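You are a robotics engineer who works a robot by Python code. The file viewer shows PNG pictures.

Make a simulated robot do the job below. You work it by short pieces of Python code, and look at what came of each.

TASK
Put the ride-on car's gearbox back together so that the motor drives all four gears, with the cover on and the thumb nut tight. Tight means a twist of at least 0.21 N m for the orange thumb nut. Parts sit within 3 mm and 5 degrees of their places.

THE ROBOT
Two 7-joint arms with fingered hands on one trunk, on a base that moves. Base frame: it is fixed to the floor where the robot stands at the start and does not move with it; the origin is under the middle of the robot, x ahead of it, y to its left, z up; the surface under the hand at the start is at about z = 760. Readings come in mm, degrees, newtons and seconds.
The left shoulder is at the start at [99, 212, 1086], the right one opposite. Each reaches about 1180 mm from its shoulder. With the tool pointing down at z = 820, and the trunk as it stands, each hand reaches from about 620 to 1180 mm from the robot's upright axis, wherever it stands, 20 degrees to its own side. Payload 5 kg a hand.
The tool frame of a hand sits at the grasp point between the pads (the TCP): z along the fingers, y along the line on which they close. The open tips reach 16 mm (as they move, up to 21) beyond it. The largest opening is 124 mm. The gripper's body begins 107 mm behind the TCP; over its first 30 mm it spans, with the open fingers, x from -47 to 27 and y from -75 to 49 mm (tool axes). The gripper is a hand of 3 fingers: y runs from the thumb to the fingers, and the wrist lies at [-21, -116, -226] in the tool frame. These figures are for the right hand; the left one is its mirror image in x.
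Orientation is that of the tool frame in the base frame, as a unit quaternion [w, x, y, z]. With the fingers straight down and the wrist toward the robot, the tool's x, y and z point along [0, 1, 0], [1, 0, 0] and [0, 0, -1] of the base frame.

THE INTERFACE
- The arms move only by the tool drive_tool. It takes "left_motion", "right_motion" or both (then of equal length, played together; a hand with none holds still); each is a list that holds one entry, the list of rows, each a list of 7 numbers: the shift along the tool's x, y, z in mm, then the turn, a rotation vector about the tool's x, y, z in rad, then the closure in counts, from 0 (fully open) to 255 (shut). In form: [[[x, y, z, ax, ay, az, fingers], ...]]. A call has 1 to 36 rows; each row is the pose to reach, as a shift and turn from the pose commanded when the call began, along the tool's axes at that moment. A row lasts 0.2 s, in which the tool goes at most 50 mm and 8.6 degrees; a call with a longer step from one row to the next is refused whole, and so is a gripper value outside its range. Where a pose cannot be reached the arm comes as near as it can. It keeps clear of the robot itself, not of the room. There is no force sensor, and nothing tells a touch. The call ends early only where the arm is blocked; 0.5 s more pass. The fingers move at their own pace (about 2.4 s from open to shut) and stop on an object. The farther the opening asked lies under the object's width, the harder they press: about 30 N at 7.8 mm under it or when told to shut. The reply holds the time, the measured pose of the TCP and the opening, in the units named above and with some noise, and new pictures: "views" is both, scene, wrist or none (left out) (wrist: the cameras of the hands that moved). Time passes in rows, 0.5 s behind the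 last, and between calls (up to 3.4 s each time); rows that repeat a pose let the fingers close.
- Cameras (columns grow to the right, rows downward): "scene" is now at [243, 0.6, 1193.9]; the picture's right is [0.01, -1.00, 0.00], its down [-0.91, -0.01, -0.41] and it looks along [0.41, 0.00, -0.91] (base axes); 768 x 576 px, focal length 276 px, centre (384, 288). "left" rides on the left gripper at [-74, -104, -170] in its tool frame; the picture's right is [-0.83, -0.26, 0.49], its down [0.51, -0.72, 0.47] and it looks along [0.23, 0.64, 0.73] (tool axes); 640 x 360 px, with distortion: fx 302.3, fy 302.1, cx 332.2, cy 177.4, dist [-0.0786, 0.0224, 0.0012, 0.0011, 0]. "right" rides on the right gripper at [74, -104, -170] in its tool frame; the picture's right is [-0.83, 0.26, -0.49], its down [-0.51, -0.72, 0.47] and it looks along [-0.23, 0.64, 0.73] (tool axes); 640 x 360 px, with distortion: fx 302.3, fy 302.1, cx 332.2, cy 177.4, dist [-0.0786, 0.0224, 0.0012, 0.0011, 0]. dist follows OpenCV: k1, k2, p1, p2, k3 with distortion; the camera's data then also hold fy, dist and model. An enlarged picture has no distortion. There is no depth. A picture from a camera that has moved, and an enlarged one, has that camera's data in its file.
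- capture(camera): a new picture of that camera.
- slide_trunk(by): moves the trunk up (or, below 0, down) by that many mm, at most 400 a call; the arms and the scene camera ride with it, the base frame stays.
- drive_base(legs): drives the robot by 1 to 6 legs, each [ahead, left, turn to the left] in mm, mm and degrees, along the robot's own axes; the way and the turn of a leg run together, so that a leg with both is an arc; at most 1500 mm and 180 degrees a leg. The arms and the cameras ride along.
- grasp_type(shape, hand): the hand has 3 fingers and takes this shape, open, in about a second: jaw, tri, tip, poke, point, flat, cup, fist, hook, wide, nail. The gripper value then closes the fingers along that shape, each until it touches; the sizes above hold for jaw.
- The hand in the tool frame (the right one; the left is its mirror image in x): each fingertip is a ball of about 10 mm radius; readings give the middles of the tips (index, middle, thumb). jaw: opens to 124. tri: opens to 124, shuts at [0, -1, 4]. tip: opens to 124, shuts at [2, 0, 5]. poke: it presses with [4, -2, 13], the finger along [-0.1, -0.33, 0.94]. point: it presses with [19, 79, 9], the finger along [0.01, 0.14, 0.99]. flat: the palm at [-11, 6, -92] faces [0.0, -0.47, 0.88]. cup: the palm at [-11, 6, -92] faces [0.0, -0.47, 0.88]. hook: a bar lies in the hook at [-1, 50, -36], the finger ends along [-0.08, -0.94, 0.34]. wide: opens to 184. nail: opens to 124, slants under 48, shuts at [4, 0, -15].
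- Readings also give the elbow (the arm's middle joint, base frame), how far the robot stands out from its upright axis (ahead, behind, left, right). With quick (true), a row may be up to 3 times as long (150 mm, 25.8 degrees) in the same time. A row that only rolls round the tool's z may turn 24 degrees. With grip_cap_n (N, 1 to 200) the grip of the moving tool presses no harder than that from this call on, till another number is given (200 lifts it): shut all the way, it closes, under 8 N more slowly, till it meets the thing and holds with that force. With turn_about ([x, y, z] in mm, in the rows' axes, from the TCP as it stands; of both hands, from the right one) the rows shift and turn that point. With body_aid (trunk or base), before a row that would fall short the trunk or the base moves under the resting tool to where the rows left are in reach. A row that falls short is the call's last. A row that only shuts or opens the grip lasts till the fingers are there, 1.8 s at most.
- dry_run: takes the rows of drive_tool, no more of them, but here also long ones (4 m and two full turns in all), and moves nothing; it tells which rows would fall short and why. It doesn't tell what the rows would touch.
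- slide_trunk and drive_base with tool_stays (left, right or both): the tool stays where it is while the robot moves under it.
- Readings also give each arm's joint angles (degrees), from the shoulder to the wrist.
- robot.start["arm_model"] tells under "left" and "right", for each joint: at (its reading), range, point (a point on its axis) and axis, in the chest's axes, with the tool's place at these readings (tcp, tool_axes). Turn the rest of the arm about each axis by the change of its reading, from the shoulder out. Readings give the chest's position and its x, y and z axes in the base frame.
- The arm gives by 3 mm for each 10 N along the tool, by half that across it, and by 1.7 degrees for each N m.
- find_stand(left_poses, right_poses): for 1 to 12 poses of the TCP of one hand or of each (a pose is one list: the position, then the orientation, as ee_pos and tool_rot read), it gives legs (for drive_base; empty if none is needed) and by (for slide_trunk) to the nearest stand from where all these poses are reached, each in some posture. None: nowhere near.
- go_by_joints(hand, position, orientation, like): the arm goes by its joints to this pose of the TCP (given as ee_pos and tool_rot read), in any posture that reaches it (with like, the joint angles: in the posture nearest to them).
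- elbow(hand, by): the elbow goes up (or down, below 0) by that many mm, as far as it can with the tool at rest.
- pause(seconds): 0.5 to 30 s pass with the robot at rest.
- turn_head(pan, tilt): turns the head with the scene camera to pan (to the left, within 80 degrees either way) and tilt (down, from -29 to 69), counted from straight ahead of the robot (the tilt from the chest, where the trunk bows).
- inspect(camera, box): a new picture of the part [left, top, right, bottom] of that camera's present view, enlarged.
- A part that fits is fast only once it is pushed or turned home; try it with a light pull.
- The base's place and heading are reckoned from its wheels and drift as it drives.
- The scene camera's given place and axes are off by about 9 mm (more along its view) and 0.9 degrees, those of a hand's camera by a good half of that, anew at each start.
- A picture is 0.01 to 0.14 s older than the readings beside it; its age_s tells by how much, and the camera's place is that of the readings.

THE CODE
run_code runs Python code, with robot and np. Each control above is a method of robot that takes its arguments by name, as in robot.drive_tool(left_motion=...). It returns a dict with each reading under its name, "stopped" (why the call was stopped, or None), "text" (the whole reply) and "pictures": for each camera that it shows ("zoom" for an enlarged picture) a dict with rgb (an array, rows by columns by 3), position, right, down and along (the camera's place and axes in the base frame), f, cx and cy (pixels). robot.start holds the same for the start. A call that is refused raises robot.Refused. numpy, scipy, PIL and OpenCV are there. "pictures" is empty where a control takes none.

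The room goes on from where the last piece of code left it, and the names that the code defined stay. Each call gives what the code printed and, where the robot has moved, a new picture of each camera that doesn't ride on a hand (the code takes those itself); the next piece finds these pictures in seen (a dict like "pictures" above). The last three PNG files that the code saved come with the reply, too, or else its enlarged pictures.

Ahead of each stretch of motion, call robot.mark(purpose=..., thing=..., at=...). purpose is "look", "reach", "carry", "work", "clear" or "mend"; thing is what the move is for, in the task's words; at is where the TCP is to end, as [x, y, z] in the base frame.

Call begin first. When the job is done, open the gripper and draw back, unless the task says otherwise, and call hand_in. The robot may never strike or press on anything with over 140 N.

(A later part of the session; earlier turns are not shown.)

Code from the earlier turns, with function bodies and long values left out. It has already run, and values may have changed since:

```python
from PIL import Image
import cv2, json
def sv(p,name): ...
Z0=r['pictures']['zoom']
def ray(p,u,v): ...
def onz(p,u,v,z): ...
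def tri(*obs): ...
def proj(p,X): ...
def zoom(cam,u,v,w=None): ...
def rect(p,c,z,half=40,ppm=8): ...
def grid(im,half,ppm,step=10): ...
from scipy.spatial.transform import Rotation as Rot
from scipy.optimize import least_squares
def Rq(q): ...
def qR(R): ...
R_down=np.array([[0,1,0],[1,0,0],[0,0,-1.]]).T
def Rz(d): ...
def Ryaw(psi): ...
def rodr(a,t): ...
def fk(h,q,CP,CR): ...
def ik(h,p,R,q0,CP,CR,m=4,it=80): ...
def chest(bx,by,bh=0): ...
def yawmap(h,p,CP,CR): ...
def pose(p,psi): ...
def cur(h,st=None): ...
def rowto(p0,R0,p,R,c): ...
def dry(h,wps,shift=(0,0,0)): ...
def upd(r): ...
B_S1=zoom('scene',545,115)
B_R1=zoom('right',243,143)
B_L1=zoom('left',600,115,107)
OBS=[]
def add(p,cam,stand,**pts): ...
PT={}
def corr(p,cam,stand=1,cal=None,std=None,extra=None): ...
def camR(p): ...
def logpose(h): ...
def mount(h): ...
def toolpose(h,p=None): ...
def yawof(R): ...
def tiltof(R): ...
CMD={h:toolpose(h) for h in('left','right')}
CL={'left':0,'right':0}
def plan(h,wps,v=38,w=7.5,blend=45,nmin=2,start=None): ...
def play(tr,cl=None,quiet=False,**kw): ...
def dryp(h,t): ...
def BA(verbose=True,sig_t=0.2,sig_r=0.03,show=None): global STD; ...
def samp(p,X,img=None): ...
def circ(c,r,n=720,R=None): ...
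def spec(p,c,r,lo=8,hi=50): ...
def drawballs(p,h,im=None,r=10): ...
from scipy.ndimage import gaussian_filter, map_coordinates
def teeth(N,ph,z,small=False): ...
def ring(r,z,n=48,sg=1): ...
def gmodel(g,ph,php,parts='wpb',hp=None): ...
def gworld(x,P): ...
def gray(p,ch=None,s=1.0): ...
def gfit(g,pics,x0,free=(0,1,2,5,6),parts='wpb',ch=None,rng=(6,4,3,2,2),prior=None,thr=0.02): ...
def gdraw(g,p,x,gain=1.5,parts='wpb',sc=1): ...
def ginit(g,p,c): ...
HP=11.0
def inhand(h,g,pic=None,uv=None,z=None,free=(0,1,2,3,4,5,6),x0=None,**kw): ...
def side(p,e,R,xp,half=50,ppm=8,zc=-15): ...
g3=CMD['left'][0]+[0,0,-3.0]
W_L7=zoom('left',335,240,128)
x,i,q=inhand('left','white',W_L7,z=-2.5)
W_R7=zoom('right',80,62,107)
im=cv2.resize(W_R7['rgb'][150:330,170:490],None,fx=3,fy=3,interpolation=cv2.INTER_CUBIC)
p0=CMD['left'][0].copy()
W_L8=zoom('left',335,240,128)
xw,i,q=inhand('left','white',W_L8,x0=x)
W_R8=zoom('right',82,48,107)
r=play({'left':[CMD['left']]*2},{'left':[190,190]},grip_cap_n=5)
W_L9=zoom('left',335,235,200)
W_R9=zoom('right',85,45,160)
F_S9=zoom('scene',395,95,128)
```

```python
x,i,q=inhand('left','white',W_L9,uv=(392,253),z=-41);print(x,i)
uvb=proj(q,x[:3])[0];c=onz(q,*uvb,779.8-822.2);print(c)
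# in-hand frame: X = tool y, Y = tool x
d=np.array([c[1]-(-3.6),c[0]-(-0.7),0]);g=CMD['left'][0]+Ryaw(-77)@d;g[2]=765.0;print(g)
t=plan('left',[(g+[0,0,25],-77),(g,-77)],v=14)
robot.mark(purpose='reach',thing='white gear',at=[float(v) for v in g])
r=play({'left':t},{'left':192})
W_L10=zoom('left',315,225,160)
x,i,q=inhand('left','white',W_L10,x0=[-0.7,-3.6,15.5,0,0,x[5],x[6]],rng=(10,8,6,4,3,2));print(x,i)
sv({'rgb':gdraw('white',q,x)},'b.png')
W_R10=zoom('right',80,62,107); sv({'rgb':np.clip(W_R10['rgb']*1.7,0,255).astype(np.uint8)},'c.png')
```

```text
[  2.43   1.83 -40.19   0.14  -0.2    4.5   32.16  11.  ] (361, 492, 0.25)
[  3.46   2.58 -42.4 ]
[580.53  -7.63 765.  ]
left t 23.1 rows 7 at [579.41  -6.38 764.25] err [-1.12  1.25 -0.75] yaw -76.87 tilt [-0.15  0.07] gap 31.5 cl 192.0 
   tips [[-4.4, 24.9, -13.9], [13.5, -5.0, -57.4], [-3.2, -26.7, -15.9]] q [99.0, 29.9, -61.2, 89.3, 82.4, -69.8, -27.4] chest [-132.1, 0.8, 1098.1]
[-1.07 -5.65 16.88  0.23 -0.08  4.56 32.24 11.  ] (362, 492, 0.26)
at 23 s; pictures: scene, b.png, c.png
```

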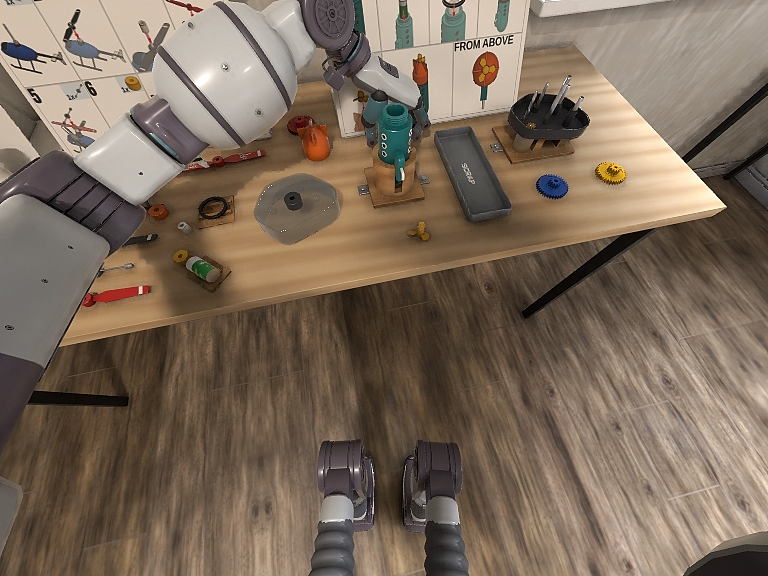

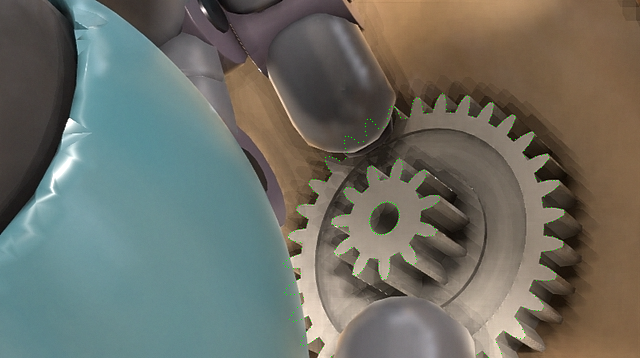

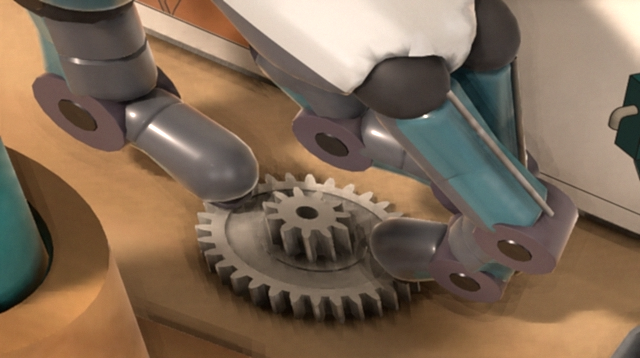

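```python
g=CMD['left'][0]+Ryaw(-77)@np.array([-2.2,0,2.5])
robot.mark(purpose='reach',thing='white gear',at=[float(v) for v in g])
r=play({'left':[(g+[0,0,1],Ryaw(-77)),(g,Ryaw(-77))]},{'left':192})
W_L11=zoom('left',315,225,160)
x,i,q=inhand('left','white',W_L11,x0=[-1,-3.5,19,0,0,x[5],x[6]],rng=(10,8,6,4,3,2));print(x,i)
sv({'rgb':gdraw('white',q,x)},'a.png')
r=play({'left':[(g,Ryaw(-77))]*2},{'left':255},grip_cap_n=5)
W_L11=zoom('left',315,225,160)
x,i,q=inhand('left','white',W_L11,x0=x,rng=(10,8,6,4,3,2));print(x,i)
sv({'rgb':gdraw('white',q,x)},'b.png')
W_R11=zoom('right',80,62,107); sv({'rgb':np.clip(W_R11['rgb']*1.7,0,255).astype(np.uint8)},'c.png')
```

```text
left t 23.8 rows 2 at [577.58  -7.71 765.79] err [-0.81  0.41  3.29] yaw -76.86 tilt [-0.03 -0.14] gap 31.4 cl 192.0 
   tips [[-4.0, 24.5, -14.9], [13.5, -5.0, -57.4], [-3.2, -26.7, -15.9]] q [98.7, 30.0, -61.2, 89.8, 82.2, -69.6, -27.1] chest [-132.4, 0.7, 1098.2]
[-1.48 -3.3  18.4   0.06 -0.01  4.42 31.98 11.  ] (329, 492, 0.26)
left t 25.2 rows 2 at [577.32  -7.43 765.14] err [-1.07  0.69  2.64] yaw -76.88 tilt [-0.1  -0.08] gap 17.0 cl 255.0 
   tips [[-6.0, 13.8, -15.1], [13.5, -5.0, -57.4], [-2.8, -24.9, -15.9]] q [98.7, 30.0, -61.2, 89.7, 82.2, -69.7, -27.1] chest [-132.4, 0.7, 1098.1]
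[-5.5  -5.68 24.37  0.51  4.01  5.45 31.66 11.  ] (88, 492, 0.5)
at 25 s; pictures: scene, a.png, b.png, c.png
```

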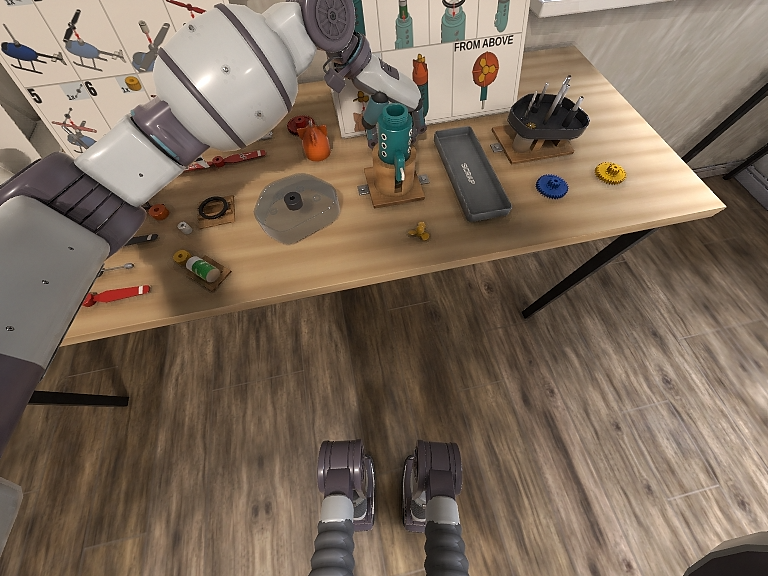

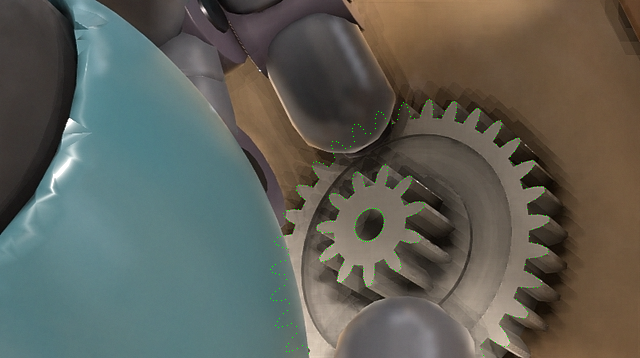

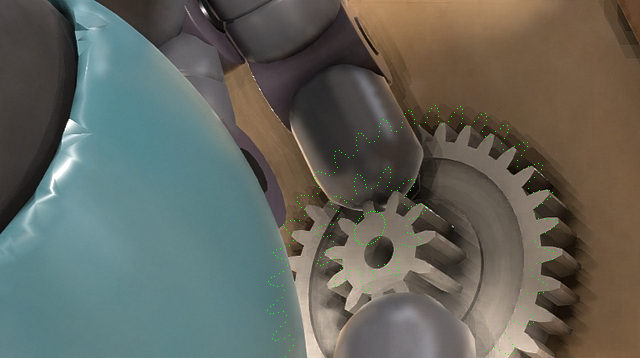

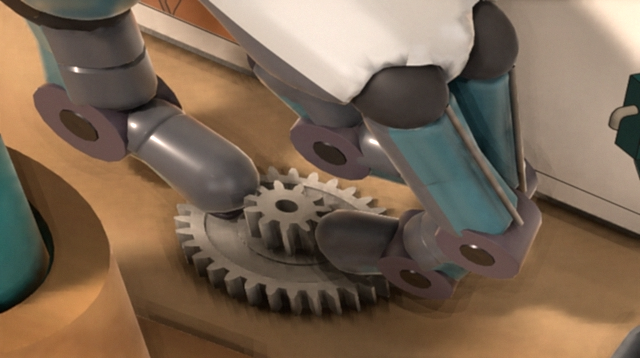

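```python
x,i,q=inhand('left','white',W_L11,uv=(378,252),z=18.5);print(x,i)
p0=CMD['left'][0].copy()
robot.mark(purpose='carry',thing='white gear',at=[float(v) for v in p0+[0,0,40]])
r=play({'left':[(p0+[0,0,d],Ryaw(-77)) for d in (8,16,24,32,40)]})
W_L12=zoom('left',315,225,160)
xw,i,q=inhand('left','white',W_L12,x0=x,rng=(10,8,6,4,3,2));print(xw,i)
sv({'rgb':gdraw('white',q,xw)},'b.png')
W_R12=zoom('right',82,52,107); sv({'rgb':np.clip(W_R12['rgb']*1.7,0,255).astype(np.uint8)},'c.png')
```

```text
[-6.72 -3.56 18.6   0.27 -0.02  2.83 30.39 11.  ] (300, 492, 0.26)
left t 26.7 rows 5 at [577.37  -7.25 800.98] err [-1.02  0.87 -1.52] yaw -76.83 tilt [-0.11  0.03] gap 0.0 cl 255.0 
   tips [[-7.0, 7.2, -14.8], [13.5, -5.0, -57.4], [-3.0, -12.9, -16.1]] q [101.5, 30.0, -60.7, 90.3, 83.7, -71.8, -25.5] chest [-131.9, 1.2, 1097.9]
[ 2.22  1.02  3.66 10.01  2.7   4.35 36.08 11.  ] (56, 492, 0.4)
at 27 s; pictures: scene, b.png, c.png
```

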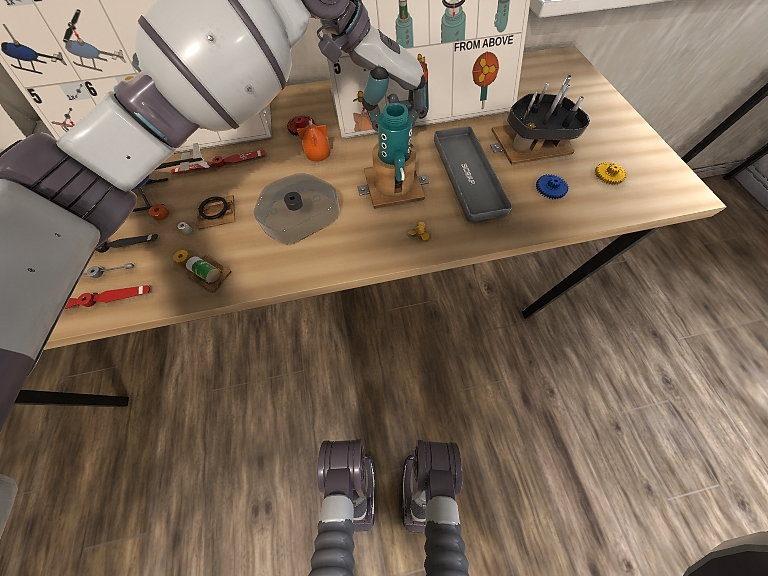

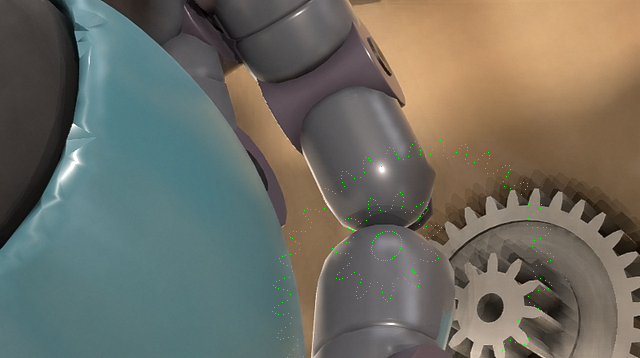

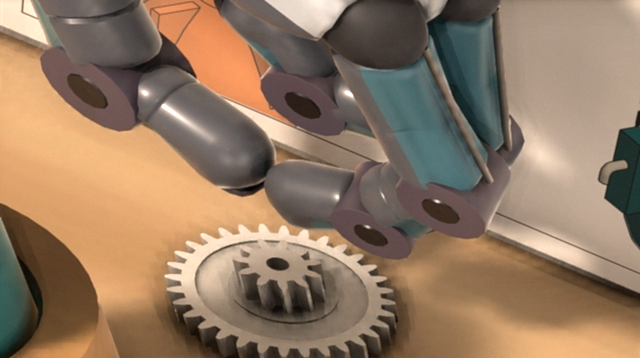

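```python
def relcam(p,cam,uv,z=779.5):
    q=corr(p,cam);x,i=gfit('white',[q],ginit('white',q,onz(q,*uv,z)),free=(0,1,2,5,6));q=dict(q);q['position']=q['position']-x[:3];return q,x,i
for nm,(a,ua,b,ub,tips) in {'nail':(W_L11,(378,252),W_R11,(288,206),{'index':((362,150),(355,243)),'thumb':((405,364),(221,180))}),
   'nail open':(W_L10,(385,217),W_R10,(308,212),{'index':((335,94),(410,250)),'thumb':((405,367),(220,173))}),
   'tri':(W_L7,(324,202),W_R7,(306,211),{'index':((382,95),(322,254)),'thumb':((372,305),(238,182))})}.items():
    qa,xa,ia=relcam(a,'left',ua);qb,xb,ib=relcam(b,'right',ub);print(nm,xa[:3],ia,xb[:3],ib)
    ia_=np.clip(a['rgb']*1.6,0,255).astype(np.uint8);ib_=np.clip(b['rgb']*1.8,0,255).astype(np.uint8)
    for k,(u1,u2) in tips.items():
        X,res=tri((qa,*u1),(qb,*u2));print('  ',k,'r %.1f'%np.hypot(*X[:2]),'z above top %.1f'%X[2],res)
        for q_,im in((qa,ia_),(qb,ib_)):
            d=X-q_['position'];d/=np.linalg.norm(d);a_=np.cross(d,[0,0,1]);a_/=np.linalg.norm(a_)
            for u in proj(q_,circ(X,9.7,60,np.array([a_,np.cross(d,a_),d]).T)): cv2.circle(im,(int(round(u[0])),int(round(u[1]))),1,(0,255,0),-1)
    if nm!='nail open': Image.fromarray(np.hstack([ia_[:,160:600],cv2.resize(ib_[130:309,160:480],(640,358),interpolation=cv2.INTER_CUBIC)])).save(nm+'.png')
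```

```text
nail [572.32  -1.61 783.85] (299, 492, 0.26) [568.39  -6.5  784.71] (351, 492, 0.25)
   index r 19.3 z above top -1.0 [0.5, 0.5]
   thumb r 18.0 z above top -2.6 [0.0, 0.0]
nail open [573.71  -6.62 781.15] (364, 492, 0.25) [569.87 -11.65 785.25] (384, 492, 0.26)
   index r 26.9 z above top 0.3 [0.5, 0.5]
   thumb r 24.4 z above top -2.1 [0.5, 0.5]
tri [575.26  -6.35 782.48] (215, 492, 0.37) [570.03 -10.98 785.38] (279, 492, 0.26)
   index r 17.4 z above top 0.0 [0.1, 0.1]
   thumb r 17.2 z above top 0.7 [1.2, 1.2]
at 27 s; pictures: nail.png, tri.png
```

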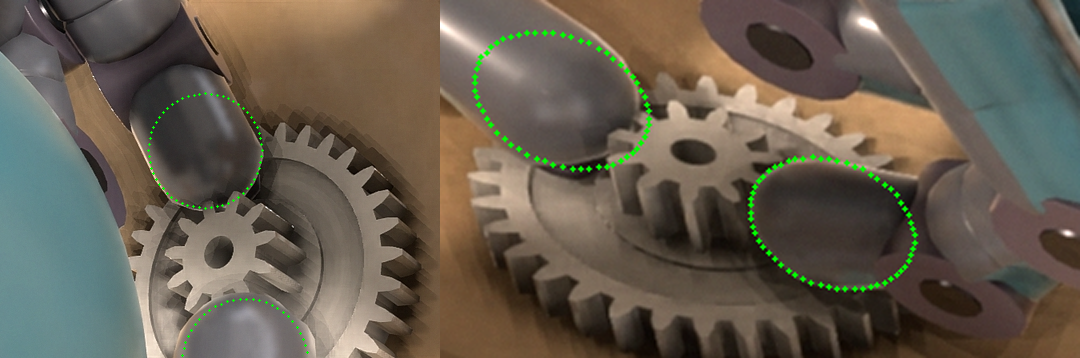

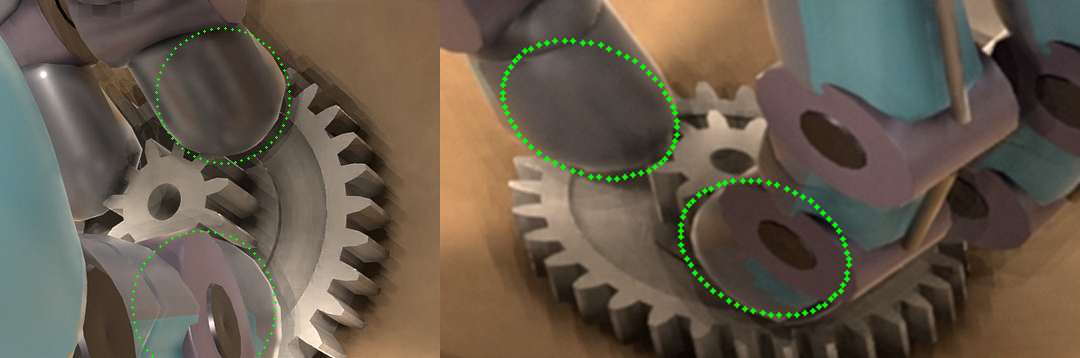

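```python
x,i,q=inhand('left','white',W_L12,uv=(490,306),z=-20);print(x,i)
d=np.array([x[1]-(-3.3),x[0]-(-0.8),0])*1.0;g=CMD['left'][0]+Ryaw(-77)@d;g[2]=764.7;print(g)
t=plan('left',[(g+[0,0,22],-77),(g,-77)],v=9)
robot.mark(purpose='mend',thing='white gear',at=[float(v) for v in g])
r=play({'left':t},{'left':192})
def look_white(x0=None,uv=None,z=18,save=None):
    W=zoom('left',315,225,160)
    best=None
    for dy in (0,-2,2,-4,4):
        c=np.array(x0[:3])+[dy,0,0]
        x,i,q=inhand('left','white',W,x0=ginit('white',inhand.q(W,'left'),c),rng=(8,6,4,3,2))
        if best is None or i[0]>best[1][0]: best=(x,i,q)
    x,i,q=best;print('gear',x,i)
    if save: sv({'rgb':gdraw('white',q,x)},save)
    return x
def _q(p,h):
    t,Q,_=mount(h);q=dict(p);Rc=R_down@Q;q.update(position=R_down@t,right=Rc[:,0],down=Rc[:,1],along=Rc[:,2]);return corr(q,h)
inhand.q=_q
x=look_white([-0.8,-3.3,17],save='a.png')
```

```text
[ -6.06  -5.66 -19.43   0.19  -0.15   3.16   9.27  11.  ] (263, 492, 0.26)
[574.91  -3.53 764.7 ]
left t 28.4 rows 7 at [573.83  -3.45 764.2 ] err [-1.08  0.08 -0.5 ] yaw -76.93 tilt [-0.14  0.08] gap 30.5 cl 192.0 
   tips [[-5.1, 25.5, -13.9], [13.5, -5.0, -57.4], [-3.8, -25.7, -16.4]] q [98.6, 30.5, -61.1, 90.4, 82.3, -69.8, -27.0] chest [-132.0, 1.2, 1097.9]
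gear [-1.1  -2.59 17.72  0.19 -0.08  3.17  9.36 11.  ] (333, 492, 0.27)
at 28 s; pictures: scene, a.png
```

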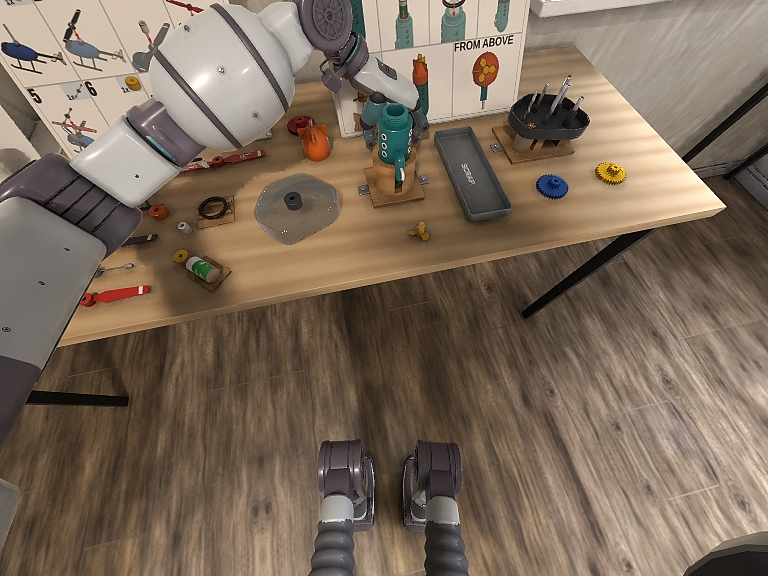

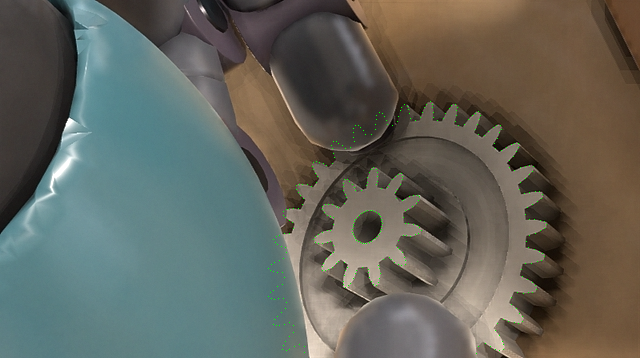

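```python
r=play({'left':[CMD['left']]*2},{'left':255},grip_cap_n=12)
x=look_white(x,save='a.png')
r=upd(robot.pause(seconds=0.6));print(r['left_finger_gap'],r['left_fingertips'])
x=look_white(x,save='b.png')
W_R13=zoom('right',80,62,107); sv({'rgb':cv2.resize(np.clip(W_R13['rgb'][130:309,130:450]*1.8,0,255).astype(np.uint8),None,fx=3,fy=3,interpolation=cv2.INTER_CUBIC)},'c.png')
```

```text
left t 29.8 rows 2 at [573.99  -3.11 764.09] err [-0.92  0.42 -0.61] yaw -76.91 tilt [-0.11  0.12] gap 15.2 cl 255.0 
   tips [[-4.8, 14.7, -15.2], [11.9, -4.6, -61.9], [-3.5, -20.0, -18.0]] q [98.6, 30.6, -61.1, 90.5, 82.3, -69.8, -26.9] chest [-132.0, 1.2, 1097.9]
gear [-2.33 -2.08 18.64 -0.12  1.2   9.82  4.66 11.  ] (281, 492, 0.27)
13.5 [[-4.5, 15.7, -14.0], [11.8, -4.0, -68.7], [-3.3, -20.1, -16.7]]
gear [-2.4  -2.08 18.37 -0.26  1.61 10.01  4.79 11.  ] (267, 492, 0.26)
at 30 s; pictures: scene, a.png, b.png, c.png
```

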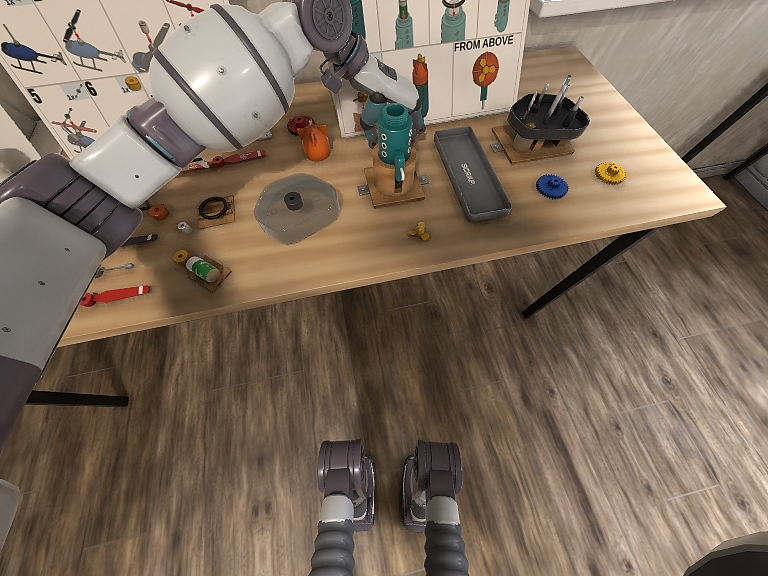

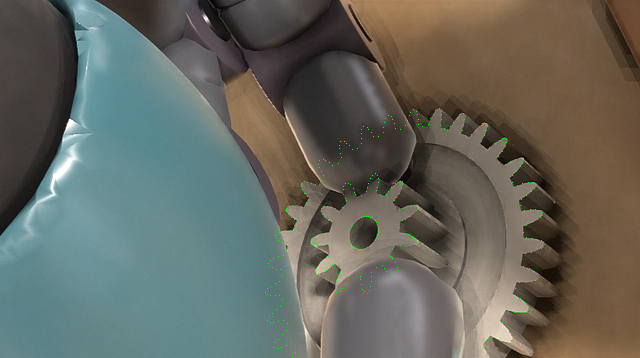

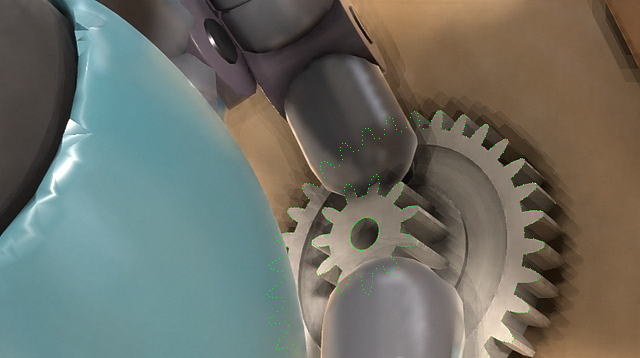

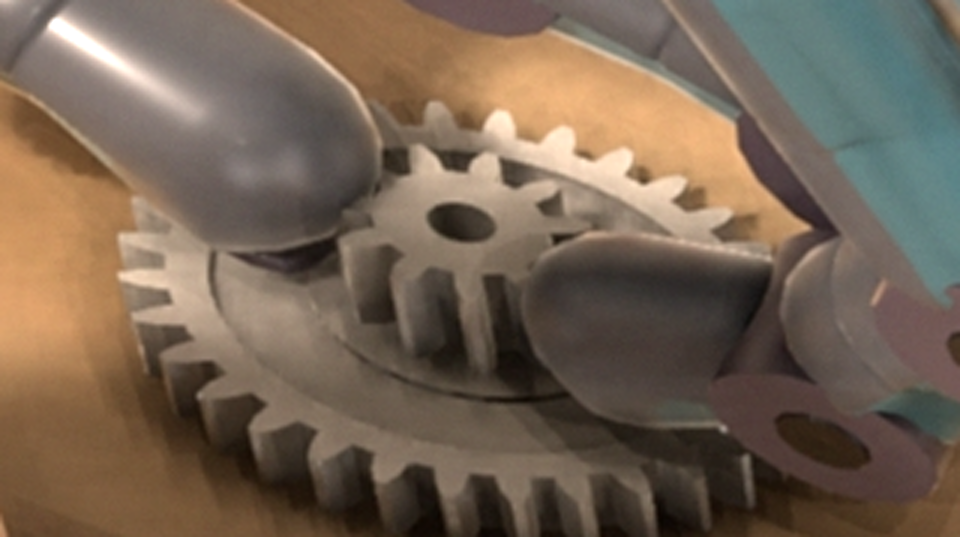

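```python
p0=CMD['left'][0].copy()
robot.mark(purpose='carry',thing='white gear',at=[float(v) for v in p0+[0,0,8]])
r=play({'left':[(p0+[0,0,d],Ryaw(-77)) for d in (1,2.5,5,8)]})
x=look_white(x,save='b.png')
W_R13=zoom('right',80,62,107); sv({'rgb':cv2.resize(np.clip(W_R13['rgb'][130:309,130:450]*1.8,0,255).astype(np.uint8),None,fx=3,fy=3,interpolation=cv2.INTER_CUBIC)},'c.png')
```

```text
left t 31.6 rows 4 at [574.84  -3.22 771.19] err [-0.06  0.31 -1.51] yaw -76.80 tilt [-0.05  0.13] gap 13.3 cl 255.0 
   tips [[-4.5, 15.7, -14.0], [11.7, -2.9, -70.2], [-3.3, -20.1, -16.7]] q [99.0, 30.6, -60.8, 90.7, 82.5, -70.3, -26.6] chest [-132.0, 1.3, 1097.9]
gear [-2.27 -1.94 18.18 -0.95  2.42 10.08  4.98 11.  ] (271, 492, 0.26)
at 32 s; pictures: scene, b.png, c.png
```

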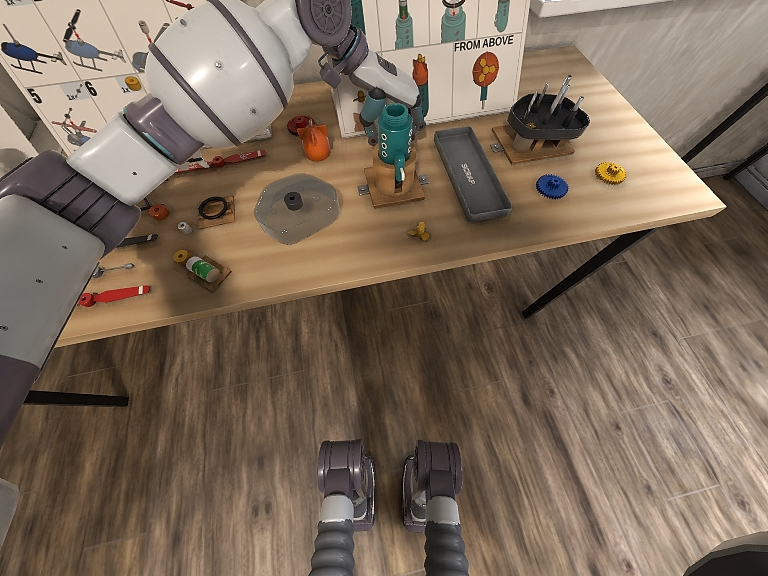

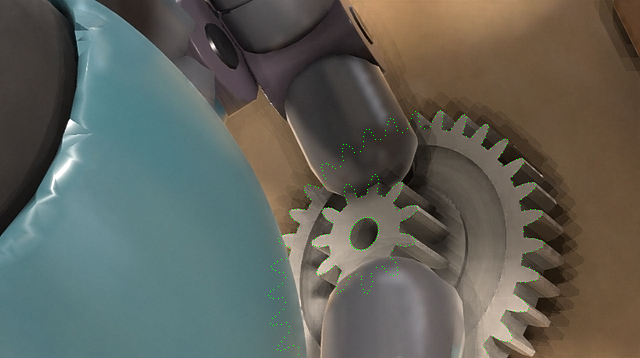

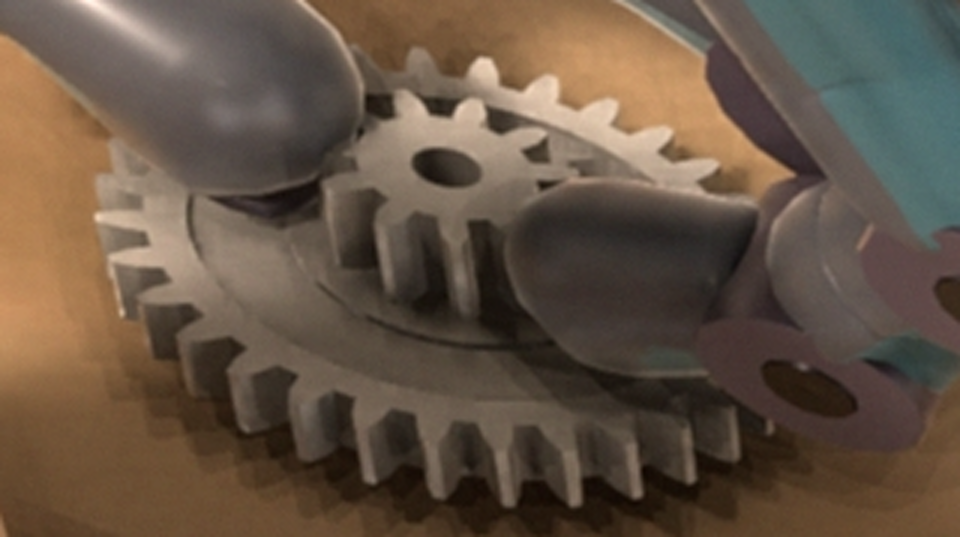

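```python
_gm=gmodel
GS=1.01
def gmodel(g,ph,php,parts='wpb',hp=None):
    P,N=_gm(g,ph,php,parts,hp);return P*GS,N
x=look_white(x)
def toolfor(x,P,psi):
    Rg=Rot.from_rotvec(np.radians([x[3],x[4],0])).as_matrix();A=Rz(psi)@Rg.T
    return np.array(P,float)-A@x[:3],A@R_down
pH,RH=toolfor(x,[PT['A1'][0],PT['A1'][1],950],20)
p0=CMD['left'][0]
t=plan('left',[(p0+[0,0,90],-77),((585,-150,925),-30),(pH,RH)],v=30,w=7.5)
if dryp('left',t):
    robot.mark(purpose='carry',thing='white gear',at=[float(v) for v in pH])
    r=play({'left':t});print(r['text'])
    x=look_white(x,save='a.png')
    L14=robot.capture(camera='left')['pictures']['left']; sv(L14,'b.png')
    R14=robot.capture(camera='right')['pictures']['right']; sv(R14,'c.png')
```

```text
gear [-1.31 -1.24 16.6  -0.94  2.42 10.09  4.97 11.  ] (270, 492, 0.26)
dry 18 every row is in reach
left t 35.7 rows 18 at [ 600.21 -273.47  934.02] err [ 1.08 -0.15  0.52] yaw 20.07 tilt [1.75 1.7 ] gap 12.9 cl 255.0 
   tips [[-4.5, 15.7, -14.0], [11.9, -2.2, -71.2], [-2.7, -19.6, -16.7]] q [124.2, -6.9, -79.0, 72.1, 44.8, -103.8, 89.4] chest [-133.4, 1.3, 1100.1]
clock: 35.7
left_ee_pos: [600.6, -271.9, 933.4]
left_tool_rot: [0.004, 0.573, 0.819, 0.021]
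left_finger_gap: 12.9
left_shape: nail
left_fingertips: [[-4.5, 15.7, -14.0], [11.9, -2.2, -71.2], [-2.7, -19.6, -16.7]]
left_joint angles: [124.2, -6.9, -79.0, 72.1, 44.8, -103.8, 89.4]
left_elbow: [353.9, 121.0, 1080.0]
right_ee_pos: [348.6, -425.7, 1099.3]
right_tool_rot: [-0.001, 0.707, 0.708, 0.0]
right_finger_gap: 123.6
right_shape: jaw
right_fingertips: [[8.8, 71.4, 4.3], [-16.0, 72.2, 4.5], [0.3, -72.3, 1.6]]
right_joint angles: [39.9, 92.9, 28.8, 125.9, 89.4, -85.0, 37.5]
right_elbow: [-84.5, -688.5, 1135.2]
left joints allow a turn about the tool's z of: [160.0, -50.0]
trunk travel left (down, up): [-275.0, 289.0]
robot x, y, heading: [-213.6, 0.3, 0.1]
stands out: [883.0, 297.0, 285.0, 771.0]
chest position: [-133.4, 1.3, 1100.1]
chest axes: [[0.8088, 0.0018, -0.5881], [-0.0024, 1.0, -0.0002], [0.5881, 0.0015, 0.8088]]
head pan, tilt: [0.5, 65.7]
gear [-2.41 -1.83 17.36 -1.77  1.57 10.19  4.94 11.  ] (183, 492, 0.46)
at 36 s; pictures: scene, a.png, b.png, c.png
```

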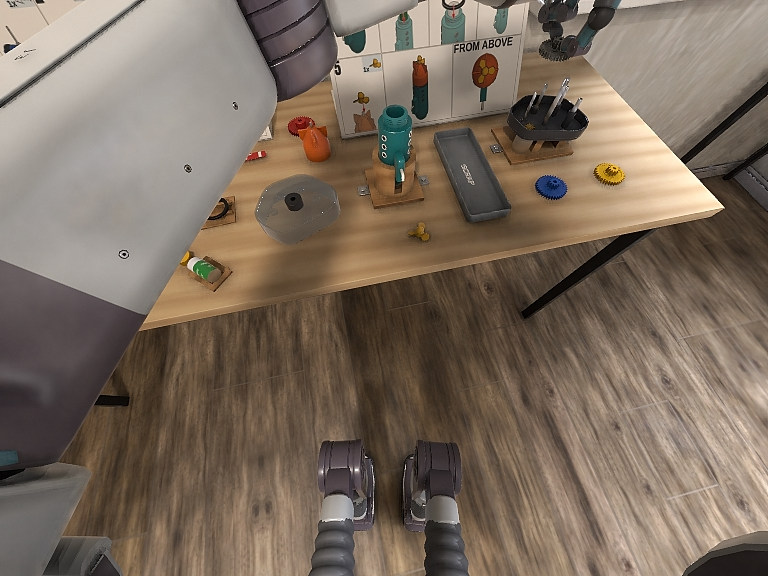

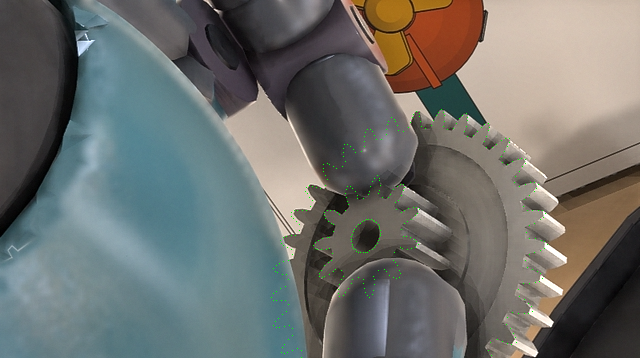

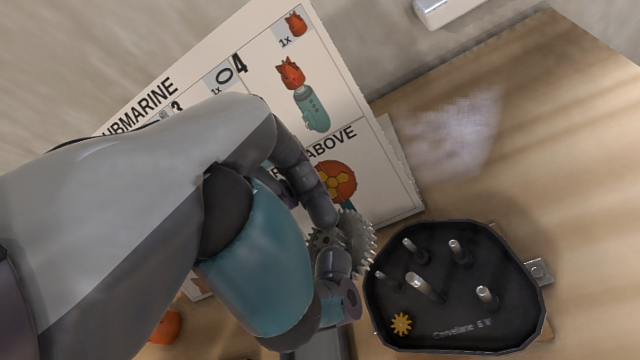

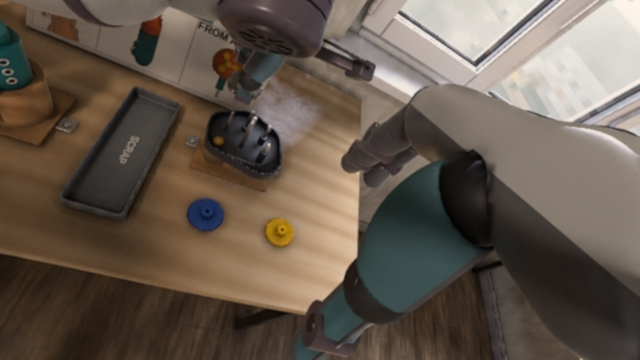

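```python
B_L14=zoom('left',440,285,160); sv({'rgb':cv2.resize(np.clip(B_L14['rgb']*1.5,0,255).astype(np.uint8),None,fx=2,fy=2,interpolation=cv2.INTER_CUBIC)},'a.png')
B_S14=zoom('scene',548,85,150); sv(B_S14,'b.png')
B_R14=zoom('right',243,115,170); sv(B_R14,'c.png')
for n in ('A1','A2','A3','A4','stud','pin'): print(n,proj(corr(B_L14,'left'),PT[n])*2+.5,proj(corr(B_S14,'scene'),PT[n]))
```

```text
A1 [[153.22 261.62]] [[323.32 327.4 ]]
A2 [[363.41  16.13]] [[378.79 286.45]]
A3 [[725.05  29.88]] [[485.26 296.73]]
A4 [[956.   403.56]] [[552.69 358.51]]
stud [[400.28 284.38]] [[490.37 250.7 ]]
pin [[333.86 648.05]] [[293.51 499.63]]
at 36 s; pictures: a.png, b.png, c.png
```

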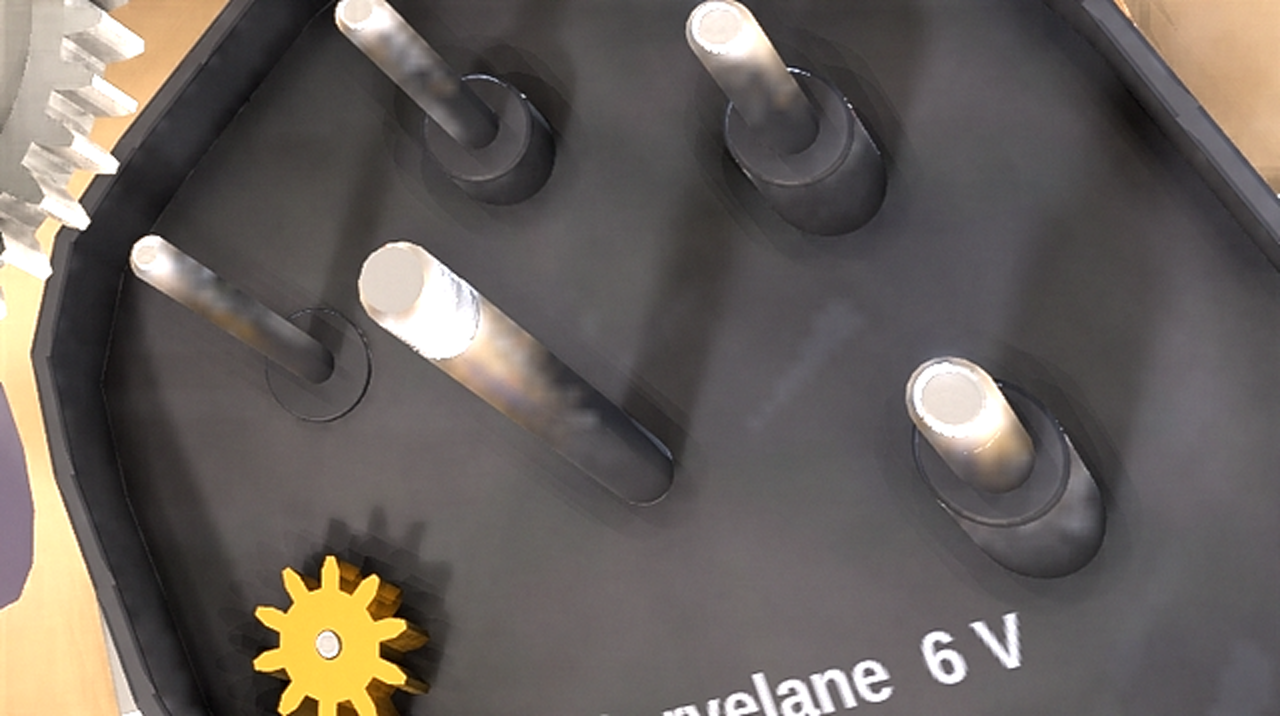

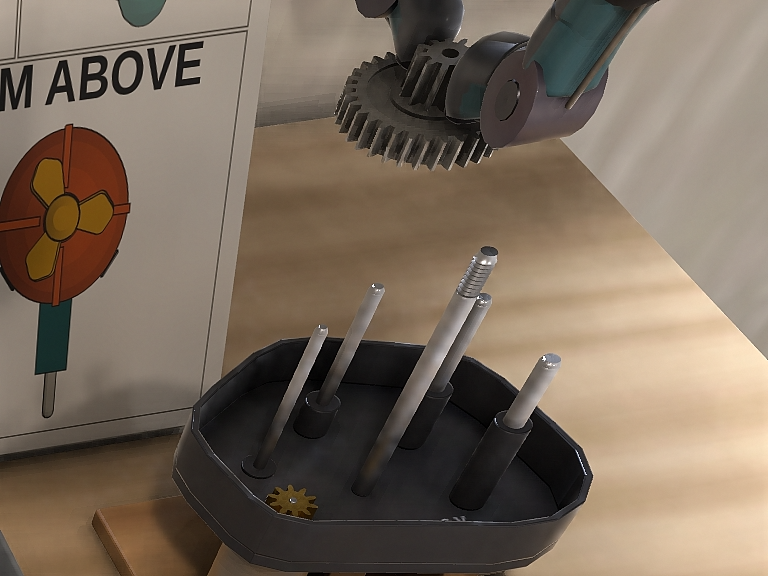

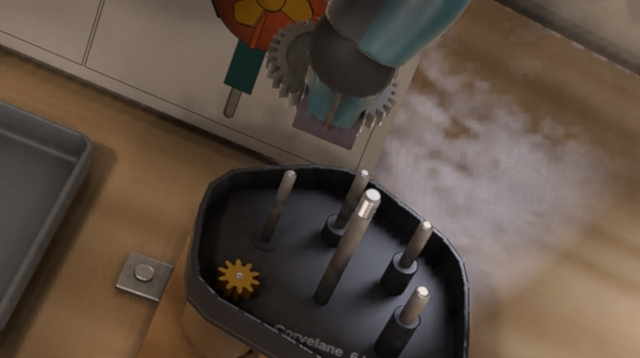

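```python
h2=lambda u,v:((u-.5)/2,(v-.5)/2)
add(B_L14,'left',1,A1=h2(146,258),A2=h2(357,11),A3=h2(717,24),A4=h2(950,398),stud=h2(392,279),pin=h2(328,644),S1=h2(319,365),S2=h2(478,126),S3=h2(789,127),S4=h2(991,453))
add(B_S14,'scene',1,A1=(322,327),A2=(377.5,286),A3=(484.5,296.5),A4=(551.5,358),stud=(489,251),pin=(292.5,499),S1=(258,465),S2=(324,402),S4=(513,423))
add(B_R1,'right',1,S1=(218,106),S3=(447,146),S4=(451,233))
add(B_L1,'left',1,S1=(450,181))
add(Z0,'scene',0,wR=(684,332),wN=(199,440),wF=(286,98)); add(B_S1,'scene',1,wR=(654,320),wN=(254,367),wF=(345,157))
BA(sig_t=0.6,sig_r=0.04)
for a,b in (('pin','A1'),('A1','A2'),('A2','A3'),('A3','A4')): print(a,b,np.linalg.norm((PT[a]-PT[b])[:2]))
for k in '1234': print(k,PT['A'+k]-PT['S'+k])
pl=corr(B_L14,'left');xp,i=gfit('pin',[pl],ginit('pin',pl,PT['pin']-[0,0,0.5]),free=(0,1,2,6),prior={2:.3});print('pinion',xp,i)
```

```text
cost 77.32764004080668 n 98
scene [-2.08 -2.75  4.21  0.38 -0.79  0.14] +- [1.6  1.41 1.56 0.11 0.1  0.13]
left [-5.37 -4.44 -0.6  -0.22 -0.45 -0.34] +- [0.7  0.88 1.1  0.11 0.09 0.12]
right [-1.27 -0.27 -2.13 -0.66  0.01 -0.2 ] +- [1.49 1.38 1.65 0.15 0.13 0.12]
std [-0.03  2.08  0.1 ]
     A1 [ 597.59 -274.75  866.66] +- [0.69 0.66 0.69]
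     A2 [ 622.88 -301.13  866.69] +- [0.74 0.71 0.69]
     A3 [ 615.93 -339.44  866.72] +- [0.81 0.76 0.69]
     A4 [ 578.13 -354.19  866.68] +- [0.82 0.79 0.69]
     S1 [ 597.84 -274.69  812.91] +- [0.71 0.68 0.75]
     S2 [ 623.03 -301.5   823.3 ] +- [0.8  0.74 0.82]
     S3 [ 615.51 -339.47  833.38] +- [0.93 0.79 1.23]
     S4 [ 577.99 -354.33  843.26] +- [0.84 0.8  0.78]
   blue [ 459.23 -325.01  779.14] +- [0.83 0.87 0.67]
  cover [378.24 176.69 817.43] +- [1.11 1.04 1.38]
   nose [563.93 165.27 832.25] +- [1.   0.8  1.13]
    nut [389.41 459.34 772.56] +- [1.67 2.18 1.8 ]
    pin [ 563.96 -277.42  822.24] +- [0.7  0.69 0.69]
  postL [606.72 114.55 763.97] +- [1.09 0.73 1.29]
    red [650.26 214.66 778.32] +- [1.39 1.01 1.4 ]
   scrG [ 575.13 -231.05  766.87] +- [0.65 0.65 0.7 ]
   scrL [451.8   59.62 766.84] +- [0.72 0.69 0.72]
   scrR [480.78 -65.74 766.84] +- [0.61 0.62 0.71]
   stud [ 583.74 -313.6   899.59] +- [0.75 0.72 0.7 ]
    sub [466.51  -3.43 914.46] +- [0.7  0.62 0.95]
     wF [ 660.45 -308.22  826.32] +- [2.03 1.61 1.55]
     wN [ 513.25 -234.76  851.4 ] +- [1.19 1.15 1.18]
     wR [ 567.72 -390.5   829.15] +- [1.44 1.42 1.22]
  white [572.94  -5.24 779.2 ] +- [0.54 0.53 0.65]
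 yellow [ 496.13 -453.99  779.16] +- [1.06 1.09 0.67]
('right', 1, 'S4', array([-0.59,  2.  ]))
('scene', 0, 'wN', array([ 2.82, -0.5 ]))
('scene', 0, 'wF', array([ 2.9 , -0.63]))
('scene', 1, 'wN', array([-15.04,   0.61]))
('scene', 1, 'wF', array([-8.12,  0.75]))
('scene', 'known', 8, array([-1.84,  2.18]))
('scene', 'known', 8, array([-4.41,  5.8 ]))
('scene', 'known', 8, array([-4.59, -0.9 ]))
pin A1 33.74413133093128
A1 A2 36.543149924302995
A2 A3 38.93434020001855
A3 A4 40.57910835161357
1 [-0.25 -0.06 53.75]
2 [-0.15  0.37 43.39]
3 [ 0.42  0.03 33.34]
4 [ 0.14  0.14 23.42]
pinion [ 563.43 -279.2   827.06    0.      0.      0.     31.     11.  ] (100, 120, 0.25)
at 36 s; pictures: none, as the robot has not moved
```

```python
OBS=[o for o in OBS if o[3] not in('wN','wF')];PT.pop('wN');PT.pop('wF');BA(False,sig_t=0.6,sig_r=0.04)
def gfit(g,pics,x0,free=(0,1,2,5,6),parts='wpb',ch=None,rng=(6,4,3,2,2),prior=None,thr=0.02,pol=0,masks=None):
    x=np.array(list(x0)+([HP] if len(x0)==7 else []),float);G=[gray(p,ch) for p in pics];free=list(free);xi=x.copy()
    for R_ in rng:
        M=[]
        for j,(p,im) in enumerate(zip(pics,G)):
            P,Nn=gmodel(g,x[5],x[6],parts,x[7]);X,R=gworld(x,P);uv=proj(p,X);tg=proj(p,X+0.1*np.cross([0,0,1],Nn)@R.T)-uv;nn=proj(p,X+0.1*Nn@R.T)-uv
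            n2=np.stack([tg[:,1],-tg[:,0]],1);n2/=np.linalg.norm(n2,axis=1)[:,None];n2*=np.sign((n2*nn).sum(1))[:,None]
            s=np.arange(-R_-.5,R_+.51,0.25);Q=uv[:,None]+s[None,:,None]*n2[:,None]
            I=map_coordinates(im,[Q[...,1],Q[...,0]],order=1,mode='nearest');D=-(I[:,4:]-I[:,:-4]);D=abs(D) if pol==0 else D*pol
            sm=s[2:-2];k=D.argmax(1);mx=D.max(1)
            H,W=im.shape;ok=(mx>thr)&(k>0)&(k<len(sm)-1)&(uv[:,0]>3)&(uv[:,0]<W-4)&(uv[:,1]>3)&(uv[:,1]<H-4)
            if masks and masks[j] is not None: ok&=masks[j](X,uv)
            M.append((ok,uv+sm[k][:,None]*n2,n2,np.minimum(mx/0.08,1)))
        def f(y):
            xx=x.copy();xx[free]=y;P,_=gmodel(g,xx[5],xx[6],parts,xx[7]);X,_=gworld(xx,P)
            r=[(((proj(p,X)-m[1])*m[2]).sum(1)*m[3])[m[0]] for p,m in zip(pics,M)]
            if prior: r.append([(xx[i]-xi[i])/s for i,s in prior.items()])
            return np.concatenate(r)
        s=least_squares(f,x[free],loss='cauchy',f_scale=0.7);x[free]=s.x
    return x,(int((abs(s.fun)<0.7).sum()),len(P)*len(pics),round(float(np.median(abs(s.fun))),2))
pl=corr(B_L14,'left');xp,i=gfit('pin',[pl],ginit('pin',pl,PT['pin']-[0,0,0.5]),free=(0,1,6),pol=1);print('pinion',xp,i)
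ALL=(0,1,2,3,4,5,6)
W14=zoom('left',345,235,107);q=_q(W14,'left')
for dx in (0,-0.4):
    x,i=gfit('white',[q],[-1.31+dx,-1.24,16.6,-0.94,2.42,10.09,4.97],free=ALL,rng=(4,3,2,2,1.5));print(x,i)
sv({'rgb':gdraw('white',q,x,1.3,sc=2)},'a.png')
def gear_world(h,x,pose=None):
    e,R=pose or CMD[h];A=R@R_down.T;Rg=A@Rot.from_rotvec(np.radians([x[3],x[4],0])).as_matrix();n=Rg[:,2]
    ax=np.cross([0,0,1],n);tv=np.degrees(ax);R0_=Rot.from_rotvec(ax).as_matrix().T@Rg;psi=np.degrees(np.arctan2(R0_[1,0],R0_[0,0]))
    return np.r_[e+A@x[:3],tv[:2],x[5]+psi,x[6]+psi,x[7]]
xg=gear_world('left',x);print('world',xg)
S14=zoom('scene',553,52,100);ps=corr(S14,'scene')
xs,i=gfit('white',[ps],xg,free=(0,1),rng=(5,4,3,2,2));print('scene',xs,i)
xs,i=gfit('white',[ps],xs,free=(0,1,3,4),rng=(2,2));print('scene',xs,i)
sv({'rgb':gdraw('white',ps,xs,1.8,sc=2)[:800,200:1400]},'b.png')
```

```text
pinion [ 564.17 -277.26  821.73    0.      0.      0.     31.07   11.  ] (75, 120, 0.49)
[-1.59 -1.29 17.18 -3.16  4.41 10.05  2.78 11.  ] (78, 492, 0.43)
[-1.71 -0.74 15.22 -2.75  1.61  9.59  4.39 11.  ] (214, 492, 0.28)
world [ 597.27 -275.06  948.61   -1.43   -1.38   29.55   24.34   11.  ]
scene [ 597.37 -275.03  948.61   -1.43   -1.38   29.55   24.34   11.  ] (121, 492, 0.5)
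scene [ 597.41 -275.04  948.61   -1.42   -1.35   29.55   24.34   11.  ] (123, 492, 0.51)
at 36 s; pictures: a.png, b.png
```

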